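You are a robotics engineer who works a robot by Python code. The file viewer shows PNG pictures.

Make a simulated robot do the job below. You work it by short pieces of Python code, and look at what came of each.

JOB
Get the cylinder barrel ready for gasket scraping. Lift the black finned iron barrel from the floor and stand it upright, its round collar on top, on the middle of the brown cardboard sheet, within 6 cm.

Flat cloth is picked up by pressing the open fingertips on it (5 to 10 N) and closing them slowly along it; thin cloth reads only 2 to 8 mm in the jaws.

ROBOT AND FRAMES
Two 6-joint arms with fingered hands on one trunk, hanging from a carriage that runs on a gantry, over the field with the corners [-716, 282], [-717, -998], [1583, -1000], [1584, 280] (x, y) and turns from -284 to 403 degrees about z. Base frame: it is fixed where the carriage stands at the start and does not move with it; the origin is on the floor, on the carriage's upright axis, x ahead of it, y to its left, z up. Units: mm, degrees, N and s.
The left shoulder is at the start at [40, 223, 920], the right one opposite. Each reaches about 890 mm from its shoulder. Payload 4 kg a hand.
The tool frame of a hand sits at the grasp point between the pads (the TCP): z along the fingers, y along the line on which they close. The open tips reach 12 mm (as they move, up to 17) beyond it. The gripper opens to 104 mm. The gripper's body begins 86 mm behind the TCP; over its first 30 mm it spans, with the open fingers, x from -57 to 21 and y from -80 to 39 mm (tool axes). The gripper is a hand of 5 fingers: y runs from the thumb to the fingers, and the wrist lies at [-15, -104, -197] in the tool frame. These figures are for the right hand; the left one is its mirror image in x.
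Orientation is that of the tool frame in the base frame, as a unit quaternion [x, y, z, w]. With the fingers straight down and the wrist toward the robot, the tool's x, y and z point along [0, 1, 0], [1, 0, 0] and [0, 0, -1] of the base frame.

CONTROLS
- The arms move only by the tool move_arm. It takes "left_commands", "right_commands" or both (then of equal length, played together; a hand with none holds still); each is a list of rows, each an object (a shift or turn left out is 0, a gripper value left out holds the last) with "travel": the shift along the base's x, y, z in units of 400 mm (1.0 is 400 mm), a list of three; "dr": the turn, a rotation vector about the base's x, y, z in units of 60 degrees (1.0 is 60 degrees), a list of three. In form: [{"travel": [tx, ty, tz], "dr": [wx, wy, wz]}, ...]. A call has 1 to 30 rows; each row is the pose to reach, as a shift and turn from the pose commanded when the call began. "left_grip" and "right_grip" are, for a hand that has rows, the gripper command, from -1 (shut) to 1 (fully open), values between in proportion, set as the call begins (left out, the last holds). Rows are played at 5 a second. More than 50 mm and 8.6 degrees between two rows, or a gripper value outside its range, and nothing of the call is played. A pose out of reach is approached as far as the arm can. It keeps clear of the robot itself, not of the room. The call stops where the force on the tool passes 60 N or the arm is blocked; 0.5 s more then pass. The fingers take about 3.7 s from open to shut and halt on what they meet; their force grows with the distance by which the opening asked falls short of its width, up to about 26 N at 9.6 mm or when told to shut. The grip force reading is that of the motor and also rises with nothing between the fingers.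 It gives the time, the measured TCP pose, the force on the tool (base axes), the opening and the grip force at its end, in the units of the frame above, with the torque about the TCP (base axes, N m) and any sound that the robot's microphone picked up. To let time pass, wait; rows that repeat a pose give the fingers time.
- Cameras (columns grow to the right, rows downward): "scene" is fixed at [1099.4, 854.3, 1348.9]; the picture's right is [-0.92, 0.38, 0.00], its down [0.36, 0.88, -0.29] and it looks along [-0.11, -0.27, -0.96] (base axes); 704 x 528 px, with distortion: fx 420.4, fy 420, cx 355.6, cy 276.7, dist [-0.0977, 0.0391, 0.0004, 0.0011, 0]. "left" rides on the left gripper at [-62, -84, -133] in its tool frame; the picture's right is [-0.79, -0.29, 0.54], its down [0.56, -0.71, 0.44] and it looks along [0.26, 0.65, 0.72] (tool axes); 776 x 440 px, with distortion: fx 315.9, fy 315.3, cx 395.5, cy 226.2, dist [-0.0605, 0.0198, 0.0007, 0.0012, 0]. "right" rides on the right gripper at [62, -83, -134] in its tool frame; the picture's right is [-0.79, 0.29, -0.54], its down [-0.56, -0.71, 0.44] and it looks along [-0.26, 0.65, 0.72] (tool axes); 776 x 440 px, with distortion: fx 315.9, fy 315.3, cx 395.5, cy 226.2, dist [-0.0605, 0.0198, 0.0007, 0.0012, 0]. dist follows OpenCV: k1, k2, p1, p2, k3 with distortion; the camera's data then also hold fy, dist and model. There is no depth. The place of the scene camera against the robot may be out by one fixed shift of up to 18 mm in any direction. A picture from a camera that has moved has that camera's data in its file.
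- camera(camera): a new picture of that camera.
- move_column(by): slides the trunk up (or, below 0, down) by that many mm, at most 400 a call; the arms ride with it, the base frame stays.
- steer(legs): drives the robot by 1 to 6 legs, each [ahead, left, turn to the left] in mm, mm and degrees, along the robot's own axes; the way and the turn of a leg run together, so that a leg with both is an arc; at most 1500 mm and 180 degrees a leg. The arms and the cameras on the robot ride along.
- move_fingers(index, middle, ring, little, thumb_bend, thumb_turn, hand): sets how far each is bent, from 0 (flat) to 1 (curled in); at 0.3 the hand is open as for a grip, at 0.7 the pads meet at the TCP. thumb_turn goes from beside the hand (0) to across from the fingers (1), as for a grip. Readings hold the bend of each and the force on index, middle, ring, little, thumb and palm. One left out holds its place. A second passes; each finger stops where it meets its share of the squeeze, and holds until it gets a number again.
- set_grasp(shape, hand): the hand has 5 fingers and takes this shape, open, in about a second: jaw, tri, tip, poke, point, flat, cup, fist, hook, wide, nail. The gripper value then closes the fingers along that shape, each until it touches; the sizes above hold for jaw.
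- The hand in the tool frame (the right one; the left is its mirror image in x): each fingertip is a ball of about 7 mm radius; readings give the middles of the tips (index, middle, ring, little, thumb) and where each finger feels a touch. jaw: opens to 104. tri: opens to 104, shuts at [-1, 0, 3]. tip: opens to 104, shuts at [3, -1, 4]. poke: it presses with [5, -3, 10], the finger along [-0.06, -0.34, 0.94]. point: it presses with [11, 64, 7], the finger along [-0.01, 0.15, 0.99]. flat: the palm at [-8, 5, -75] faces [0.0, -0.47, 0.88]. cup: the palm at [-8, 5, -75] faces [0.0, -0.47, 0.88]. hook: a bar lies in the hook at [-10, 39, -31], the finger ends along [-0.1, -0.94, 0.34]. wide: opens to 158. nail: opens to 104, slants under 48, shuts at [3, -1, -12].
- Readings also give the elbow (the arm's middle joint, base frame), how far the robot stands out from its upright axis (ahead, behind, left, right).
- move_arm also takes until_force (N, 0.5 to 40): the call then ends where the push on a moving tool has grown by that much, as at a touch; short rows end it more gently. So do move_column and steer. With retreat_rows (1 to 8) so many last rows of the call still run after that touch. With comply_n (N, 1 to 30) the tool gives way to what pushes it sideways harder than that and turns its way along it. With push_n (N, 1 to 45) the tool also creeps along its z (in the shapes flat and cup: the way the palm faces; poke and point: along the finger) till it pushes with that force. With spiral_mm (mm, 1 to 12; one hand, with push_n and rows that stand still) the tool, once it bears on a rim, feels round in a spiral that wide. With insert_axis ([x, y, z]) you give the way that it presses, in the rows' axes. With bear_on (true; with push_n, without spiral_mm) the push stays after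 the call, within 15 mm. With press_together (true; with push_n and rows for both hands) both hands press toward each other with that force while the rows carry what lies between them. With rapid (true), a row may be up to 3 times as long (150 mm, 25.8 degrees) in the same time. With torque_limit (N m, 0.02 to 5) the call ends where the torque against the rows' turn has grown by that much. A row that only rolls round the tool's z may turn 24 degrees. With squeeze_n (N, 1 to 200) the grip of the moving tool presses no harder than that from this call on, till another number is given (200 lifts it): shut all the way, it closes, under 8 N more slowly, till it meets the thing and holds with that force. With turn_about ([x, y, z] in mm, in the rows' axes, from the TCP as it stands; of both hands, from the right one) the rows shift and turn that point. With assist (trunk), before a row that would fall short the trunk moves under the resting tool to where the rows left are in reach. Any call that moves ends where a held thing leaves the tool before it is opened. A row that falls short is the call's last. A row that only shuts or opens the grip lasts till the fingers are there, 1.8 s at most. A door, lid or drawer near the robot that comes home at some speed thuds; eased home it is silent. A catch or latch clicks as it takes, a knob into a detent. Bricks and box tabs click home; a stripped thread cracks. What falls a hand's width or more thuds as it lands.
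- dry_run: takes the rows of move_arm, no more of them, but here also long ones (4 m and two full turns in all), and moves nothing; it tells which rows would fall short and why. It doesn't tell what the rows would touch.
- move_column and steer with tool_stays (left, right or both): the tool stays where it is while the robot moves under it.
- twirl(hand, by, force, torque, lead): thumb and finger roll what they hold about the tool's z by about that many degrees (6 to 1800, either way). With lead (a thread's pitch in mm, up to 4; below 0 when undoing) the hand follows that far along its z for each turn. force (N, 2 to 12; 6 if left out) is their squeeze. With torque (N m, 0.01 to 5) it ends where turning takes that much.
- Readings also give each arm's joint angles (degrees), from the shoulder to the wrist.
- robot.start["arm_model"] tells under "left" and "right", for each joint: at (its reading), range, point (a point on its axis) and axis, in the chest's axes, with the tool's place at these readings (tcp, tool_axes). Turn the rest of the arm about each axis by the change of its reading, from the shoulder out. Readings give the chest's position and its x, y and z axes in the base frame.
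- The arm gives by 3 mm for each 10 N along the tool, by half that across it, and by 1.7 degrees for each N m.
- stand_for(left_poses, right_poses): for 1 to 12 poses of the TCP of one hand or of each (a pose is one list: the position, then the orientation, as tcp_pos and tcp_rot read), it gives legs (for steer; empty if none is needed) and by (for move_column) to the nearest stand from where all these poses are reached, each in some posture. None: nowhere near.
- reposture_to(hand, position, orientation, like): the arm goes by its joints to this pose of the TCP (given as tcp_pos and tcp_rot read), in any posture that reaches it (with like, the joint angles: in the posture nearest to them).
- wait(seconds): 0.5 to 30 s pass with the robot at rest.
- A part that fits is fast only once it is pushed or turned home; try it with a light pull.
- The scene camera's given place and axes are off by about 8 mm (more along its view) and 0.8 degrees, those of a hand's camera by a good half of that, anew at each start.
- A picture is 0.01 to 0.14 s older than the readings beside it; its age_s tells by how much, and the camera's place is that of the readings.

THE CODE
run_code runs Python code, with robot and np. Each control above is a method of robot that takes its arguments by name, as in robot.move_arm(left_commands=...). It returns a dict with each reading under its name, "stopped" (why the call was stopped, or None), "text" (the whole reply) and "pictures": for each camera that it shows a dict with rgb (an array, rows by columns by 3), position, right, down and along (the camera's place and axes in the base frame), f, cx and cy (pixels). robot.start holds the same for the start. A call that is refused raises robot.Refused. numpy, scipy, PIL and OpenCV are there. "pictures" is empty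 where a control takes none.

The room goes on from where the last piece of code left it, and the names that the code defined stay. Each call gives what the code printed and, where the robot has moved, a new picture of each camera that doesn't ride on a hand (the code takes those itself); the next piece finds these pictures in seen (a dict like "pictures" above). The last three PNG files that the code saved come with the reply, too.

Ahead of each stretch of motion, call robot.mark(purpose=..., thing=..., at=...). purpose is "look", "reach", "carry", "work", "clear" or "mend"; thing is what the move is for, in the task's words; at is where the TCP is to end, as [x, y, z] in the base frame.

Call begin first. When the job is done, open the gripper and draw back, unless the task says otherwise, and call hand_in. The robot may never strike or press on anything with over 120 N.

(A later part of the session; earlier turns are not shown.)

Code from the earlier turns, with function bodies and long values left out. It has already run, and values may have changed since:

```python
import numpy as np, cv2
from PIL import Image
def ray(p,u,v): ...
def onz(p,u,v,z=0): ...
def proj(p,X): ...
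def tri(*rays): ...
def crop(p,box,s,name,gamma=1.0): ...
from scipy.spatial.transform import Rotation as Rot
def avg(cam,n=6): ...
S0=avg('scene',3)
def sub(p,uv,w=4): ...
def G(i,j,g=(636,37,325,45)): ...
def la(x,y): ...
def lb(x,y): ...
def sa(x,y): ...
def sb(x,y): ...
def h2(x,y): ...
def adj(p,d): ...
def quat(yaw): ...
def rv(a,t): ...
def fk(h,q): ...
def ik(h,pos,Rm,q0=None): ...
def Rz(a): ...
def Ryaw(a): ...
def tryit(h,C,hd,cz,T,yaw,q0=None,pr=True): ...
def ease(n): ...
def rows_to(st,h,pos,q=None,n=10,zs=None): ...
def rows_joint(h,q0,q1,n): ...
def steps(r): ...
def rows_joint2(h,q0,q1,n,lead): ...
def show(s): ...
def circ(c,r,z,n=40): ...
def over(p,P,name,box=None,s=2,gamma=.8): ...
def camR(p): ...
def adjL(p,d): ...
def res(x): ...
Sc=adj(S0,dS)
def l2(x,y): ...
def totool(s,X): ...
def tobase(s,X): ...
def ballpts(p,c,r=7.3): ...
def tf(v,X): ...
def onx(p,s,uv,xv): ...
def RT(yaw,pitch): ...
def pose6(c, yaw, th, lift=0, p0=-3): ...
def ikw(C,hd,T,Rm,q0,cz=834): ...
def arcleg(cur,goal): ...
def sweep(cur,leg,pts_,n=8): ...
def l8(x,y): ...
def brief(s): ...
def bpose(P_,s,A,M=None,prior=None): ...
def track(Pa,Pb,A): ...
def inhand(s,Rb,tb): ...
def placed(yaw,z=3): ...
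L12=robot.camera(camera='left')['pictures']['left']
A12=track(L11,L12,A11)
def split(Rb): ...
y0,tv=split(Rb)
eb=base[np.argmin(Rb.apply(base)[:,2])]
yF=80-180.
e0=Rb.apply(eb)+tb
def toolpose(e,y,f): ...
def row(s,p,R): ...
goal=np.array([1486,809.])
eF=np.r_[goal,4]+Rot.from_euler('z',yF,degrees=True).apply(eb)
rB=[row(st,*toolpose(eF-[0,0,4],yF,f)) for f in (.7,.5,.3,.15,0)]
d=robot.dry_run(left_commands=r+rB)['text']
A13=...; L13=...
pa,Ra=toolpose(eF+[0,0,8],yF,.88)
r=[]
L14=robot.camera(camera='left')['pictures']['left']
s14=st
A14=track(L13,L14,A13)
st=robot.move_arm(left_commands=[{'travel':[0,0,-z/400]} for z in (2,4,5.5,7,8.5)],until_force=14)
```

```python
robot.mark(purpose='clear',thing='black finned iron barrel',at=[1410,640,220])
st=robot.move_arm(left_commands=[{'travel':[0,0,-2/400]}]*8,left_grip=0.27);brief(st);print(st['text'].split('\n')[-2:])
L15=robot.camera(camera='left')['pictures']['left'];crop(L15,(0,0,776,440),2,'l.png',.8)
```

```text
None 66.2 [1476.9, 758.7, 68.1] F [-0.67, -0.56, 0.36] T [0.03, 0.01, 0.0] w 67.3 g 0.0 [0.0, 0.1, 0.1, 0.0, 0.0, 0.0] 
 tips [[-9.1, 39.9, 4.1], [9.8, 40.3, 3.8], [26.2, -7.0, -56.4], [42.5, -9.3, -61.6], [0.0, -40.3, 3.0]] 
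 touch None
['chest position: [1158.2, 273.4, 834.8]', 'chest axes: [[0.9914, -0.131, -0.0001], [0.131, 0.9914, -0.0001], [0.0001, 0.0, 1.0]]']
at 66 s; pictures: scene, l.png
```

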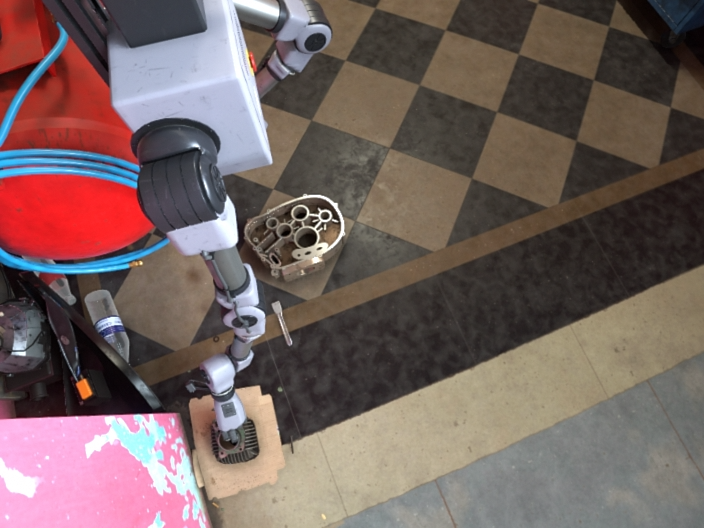

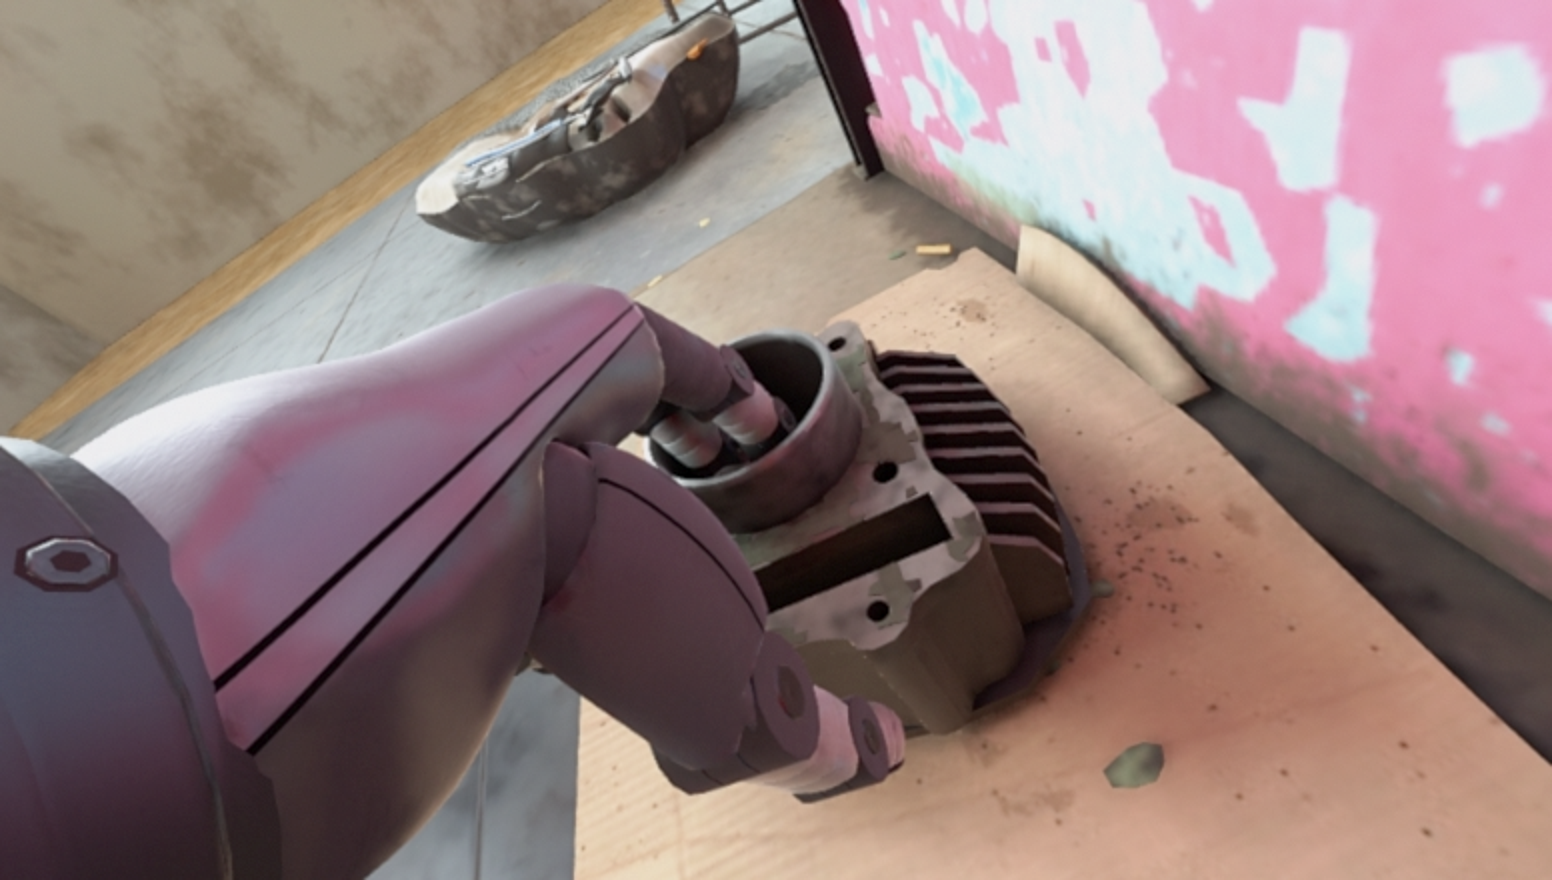

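```python
d=np.array([1410,640,220])-st['left_tcp_pos'];r=[]
for k in range(1,13):
    sz=(1-np.cos(np.pi*min(1,k/9)))/2;sx=(1-np.cos(np.pi*max(0,k-4)/8))/2
    r.append({'travel':(d*[sx,sx,sz]/400).tolist()})
t=robot.dry_run(left_commands=r)['text'];print(t)
if t.startswith('every'):
    st=robot.move_arm(left_commands=r,left_grip=1);brief(st)
L16=robot.camera(camera='left')['pictures']['left'];crop(L16,(0,0,776,440),2,'l.png',.8)
S2=avg('scene',3);crop(S2,(160,350,320,528),6,'s.png')
df=np.abs(S2['rgb'].astype(int)-S0['rgb']).max(2);Image.fromarray(np.clip(df*4,0,255).astype(np.uint8)).resize((1056,792)).save('d.png')
```

```text
every row is in reach
left fingertips at the last pose, as now bent (base frame): [[1421.0, 680.0, 223.0], [1403.0, 681.0, 220.0], [1373.0, 629.0, 269.0], [1356.0, 628.0, 272.0], [1407.0, 600.0, 212.0]]
None 68.8 [1408.9, 640.4, 220.4] F [-0.3, -0.5, 0.0] T [0.01, 0.01, -0.02] w 96.1 g 0.0 [0.0, 0.0, 0.0, 0.0, 0.1, 0.0] 
 tips [[-10.9, 58.6, 2.4], [10.1, 59.5, 4.9], [26.2, -7.0, -56.4], [42.5, -9.3, -61.6], [0.3, -59.1, 0.6]] 
 touch None
at 71 s; pictures: scene, l.png, s.png, d.png
```

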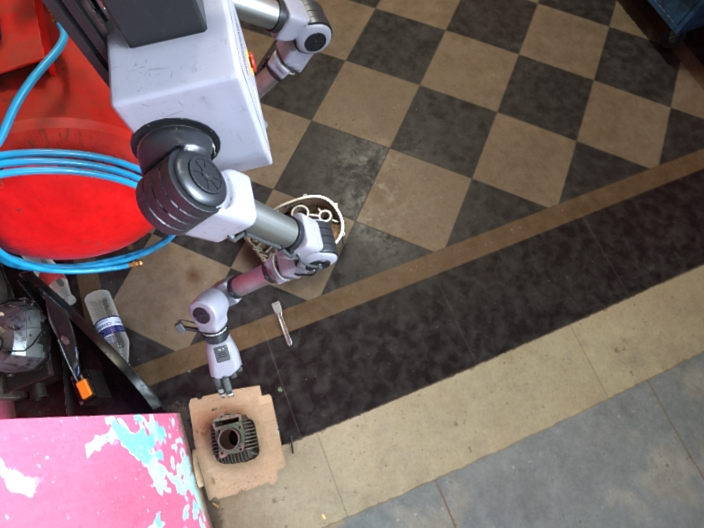

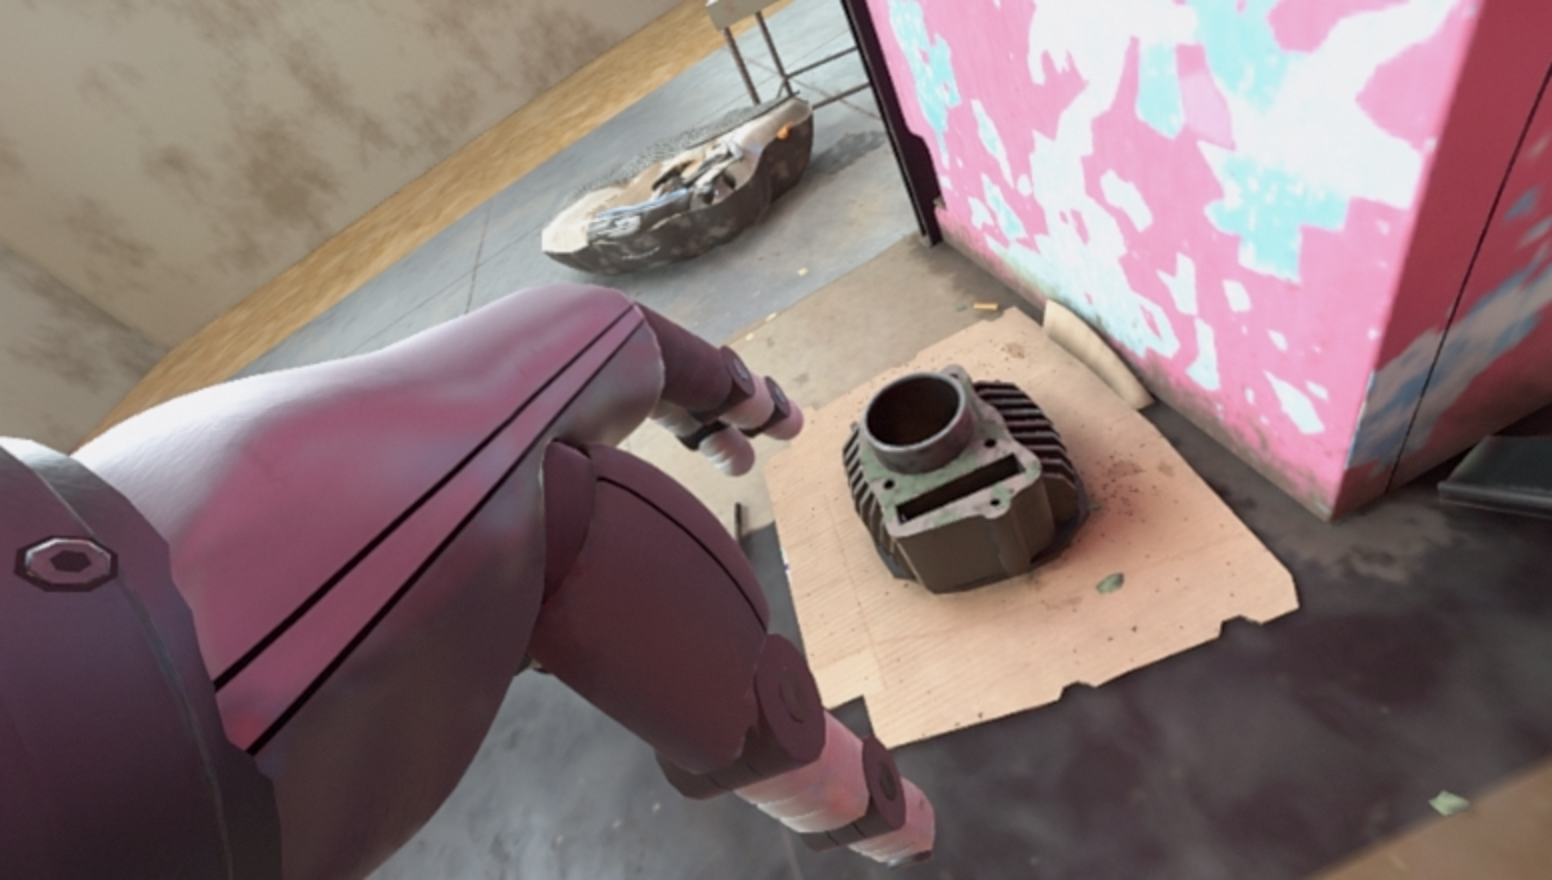

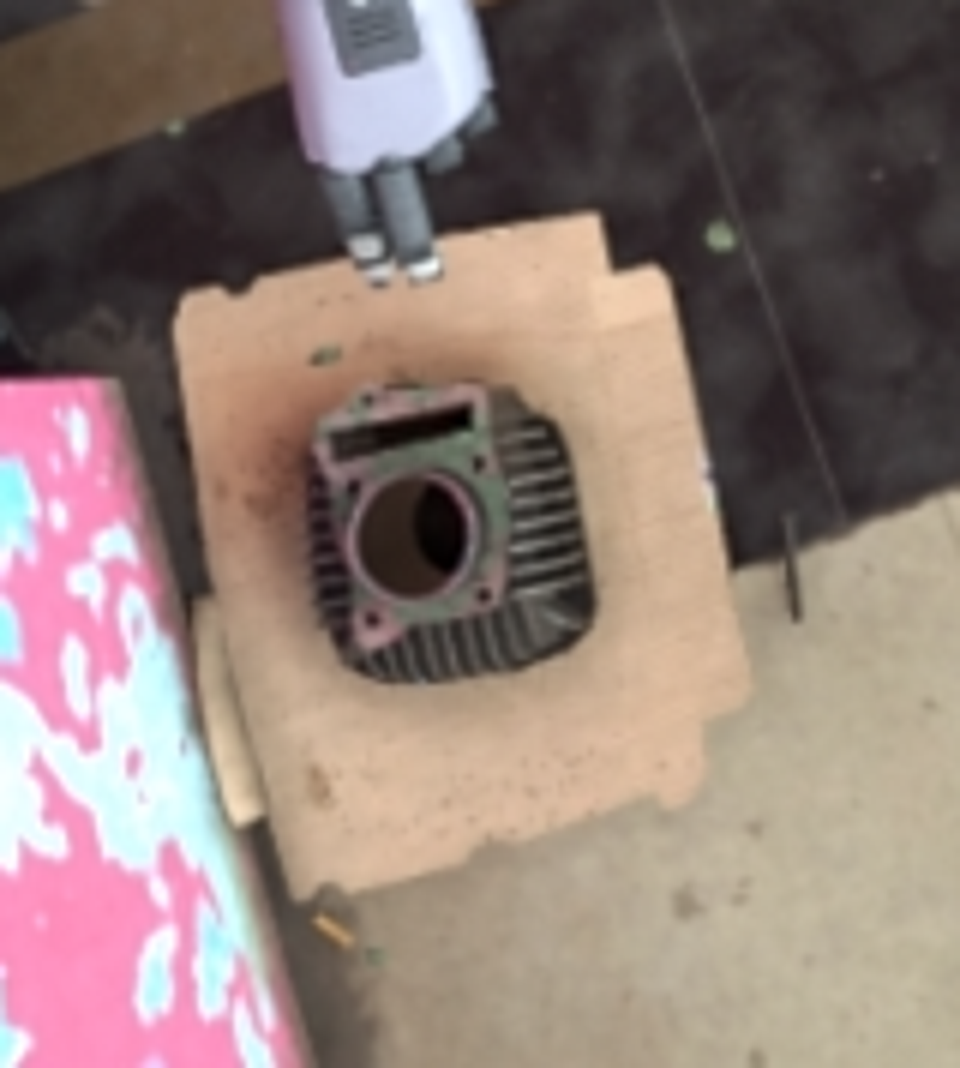

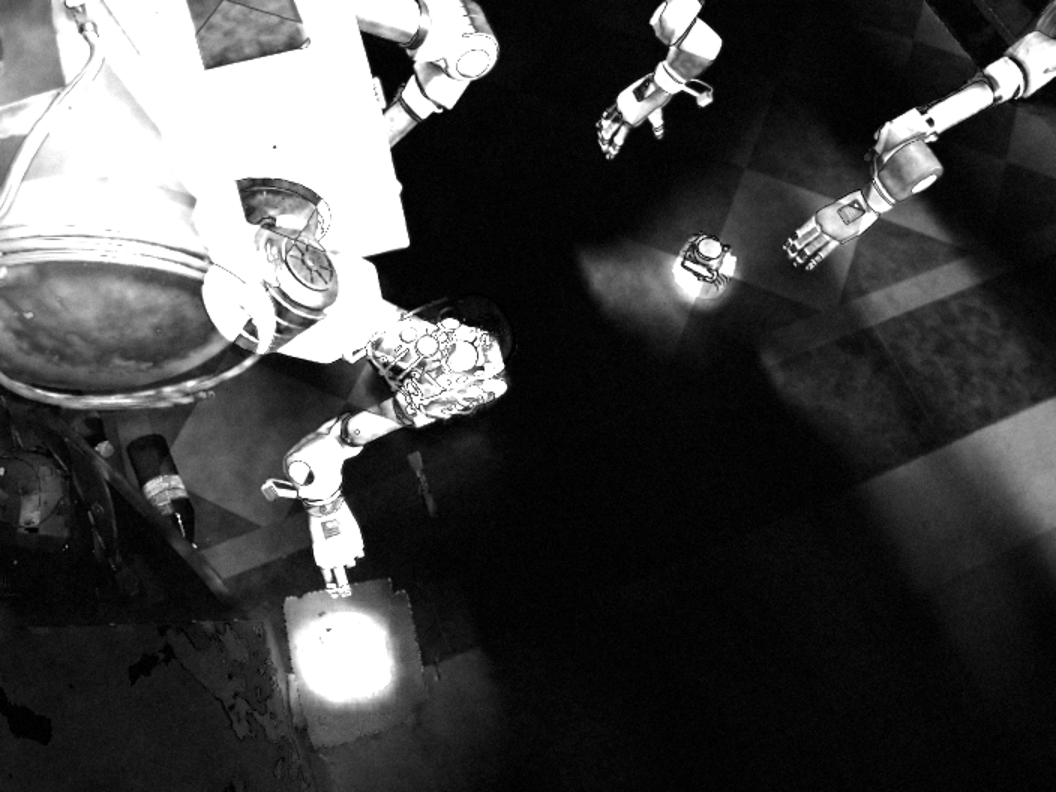

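```python
X=onz(Sc,*sb(412,537),94);print(X,np.linalg.norm(X[:2]-[1481,807]))
```

```text
[1475.9  801.7   94. ] 7.359008806238116
at 71 s; pictures: none, as the robot has not moved
```

Request:
hand_in()

```text
Handed in.
```

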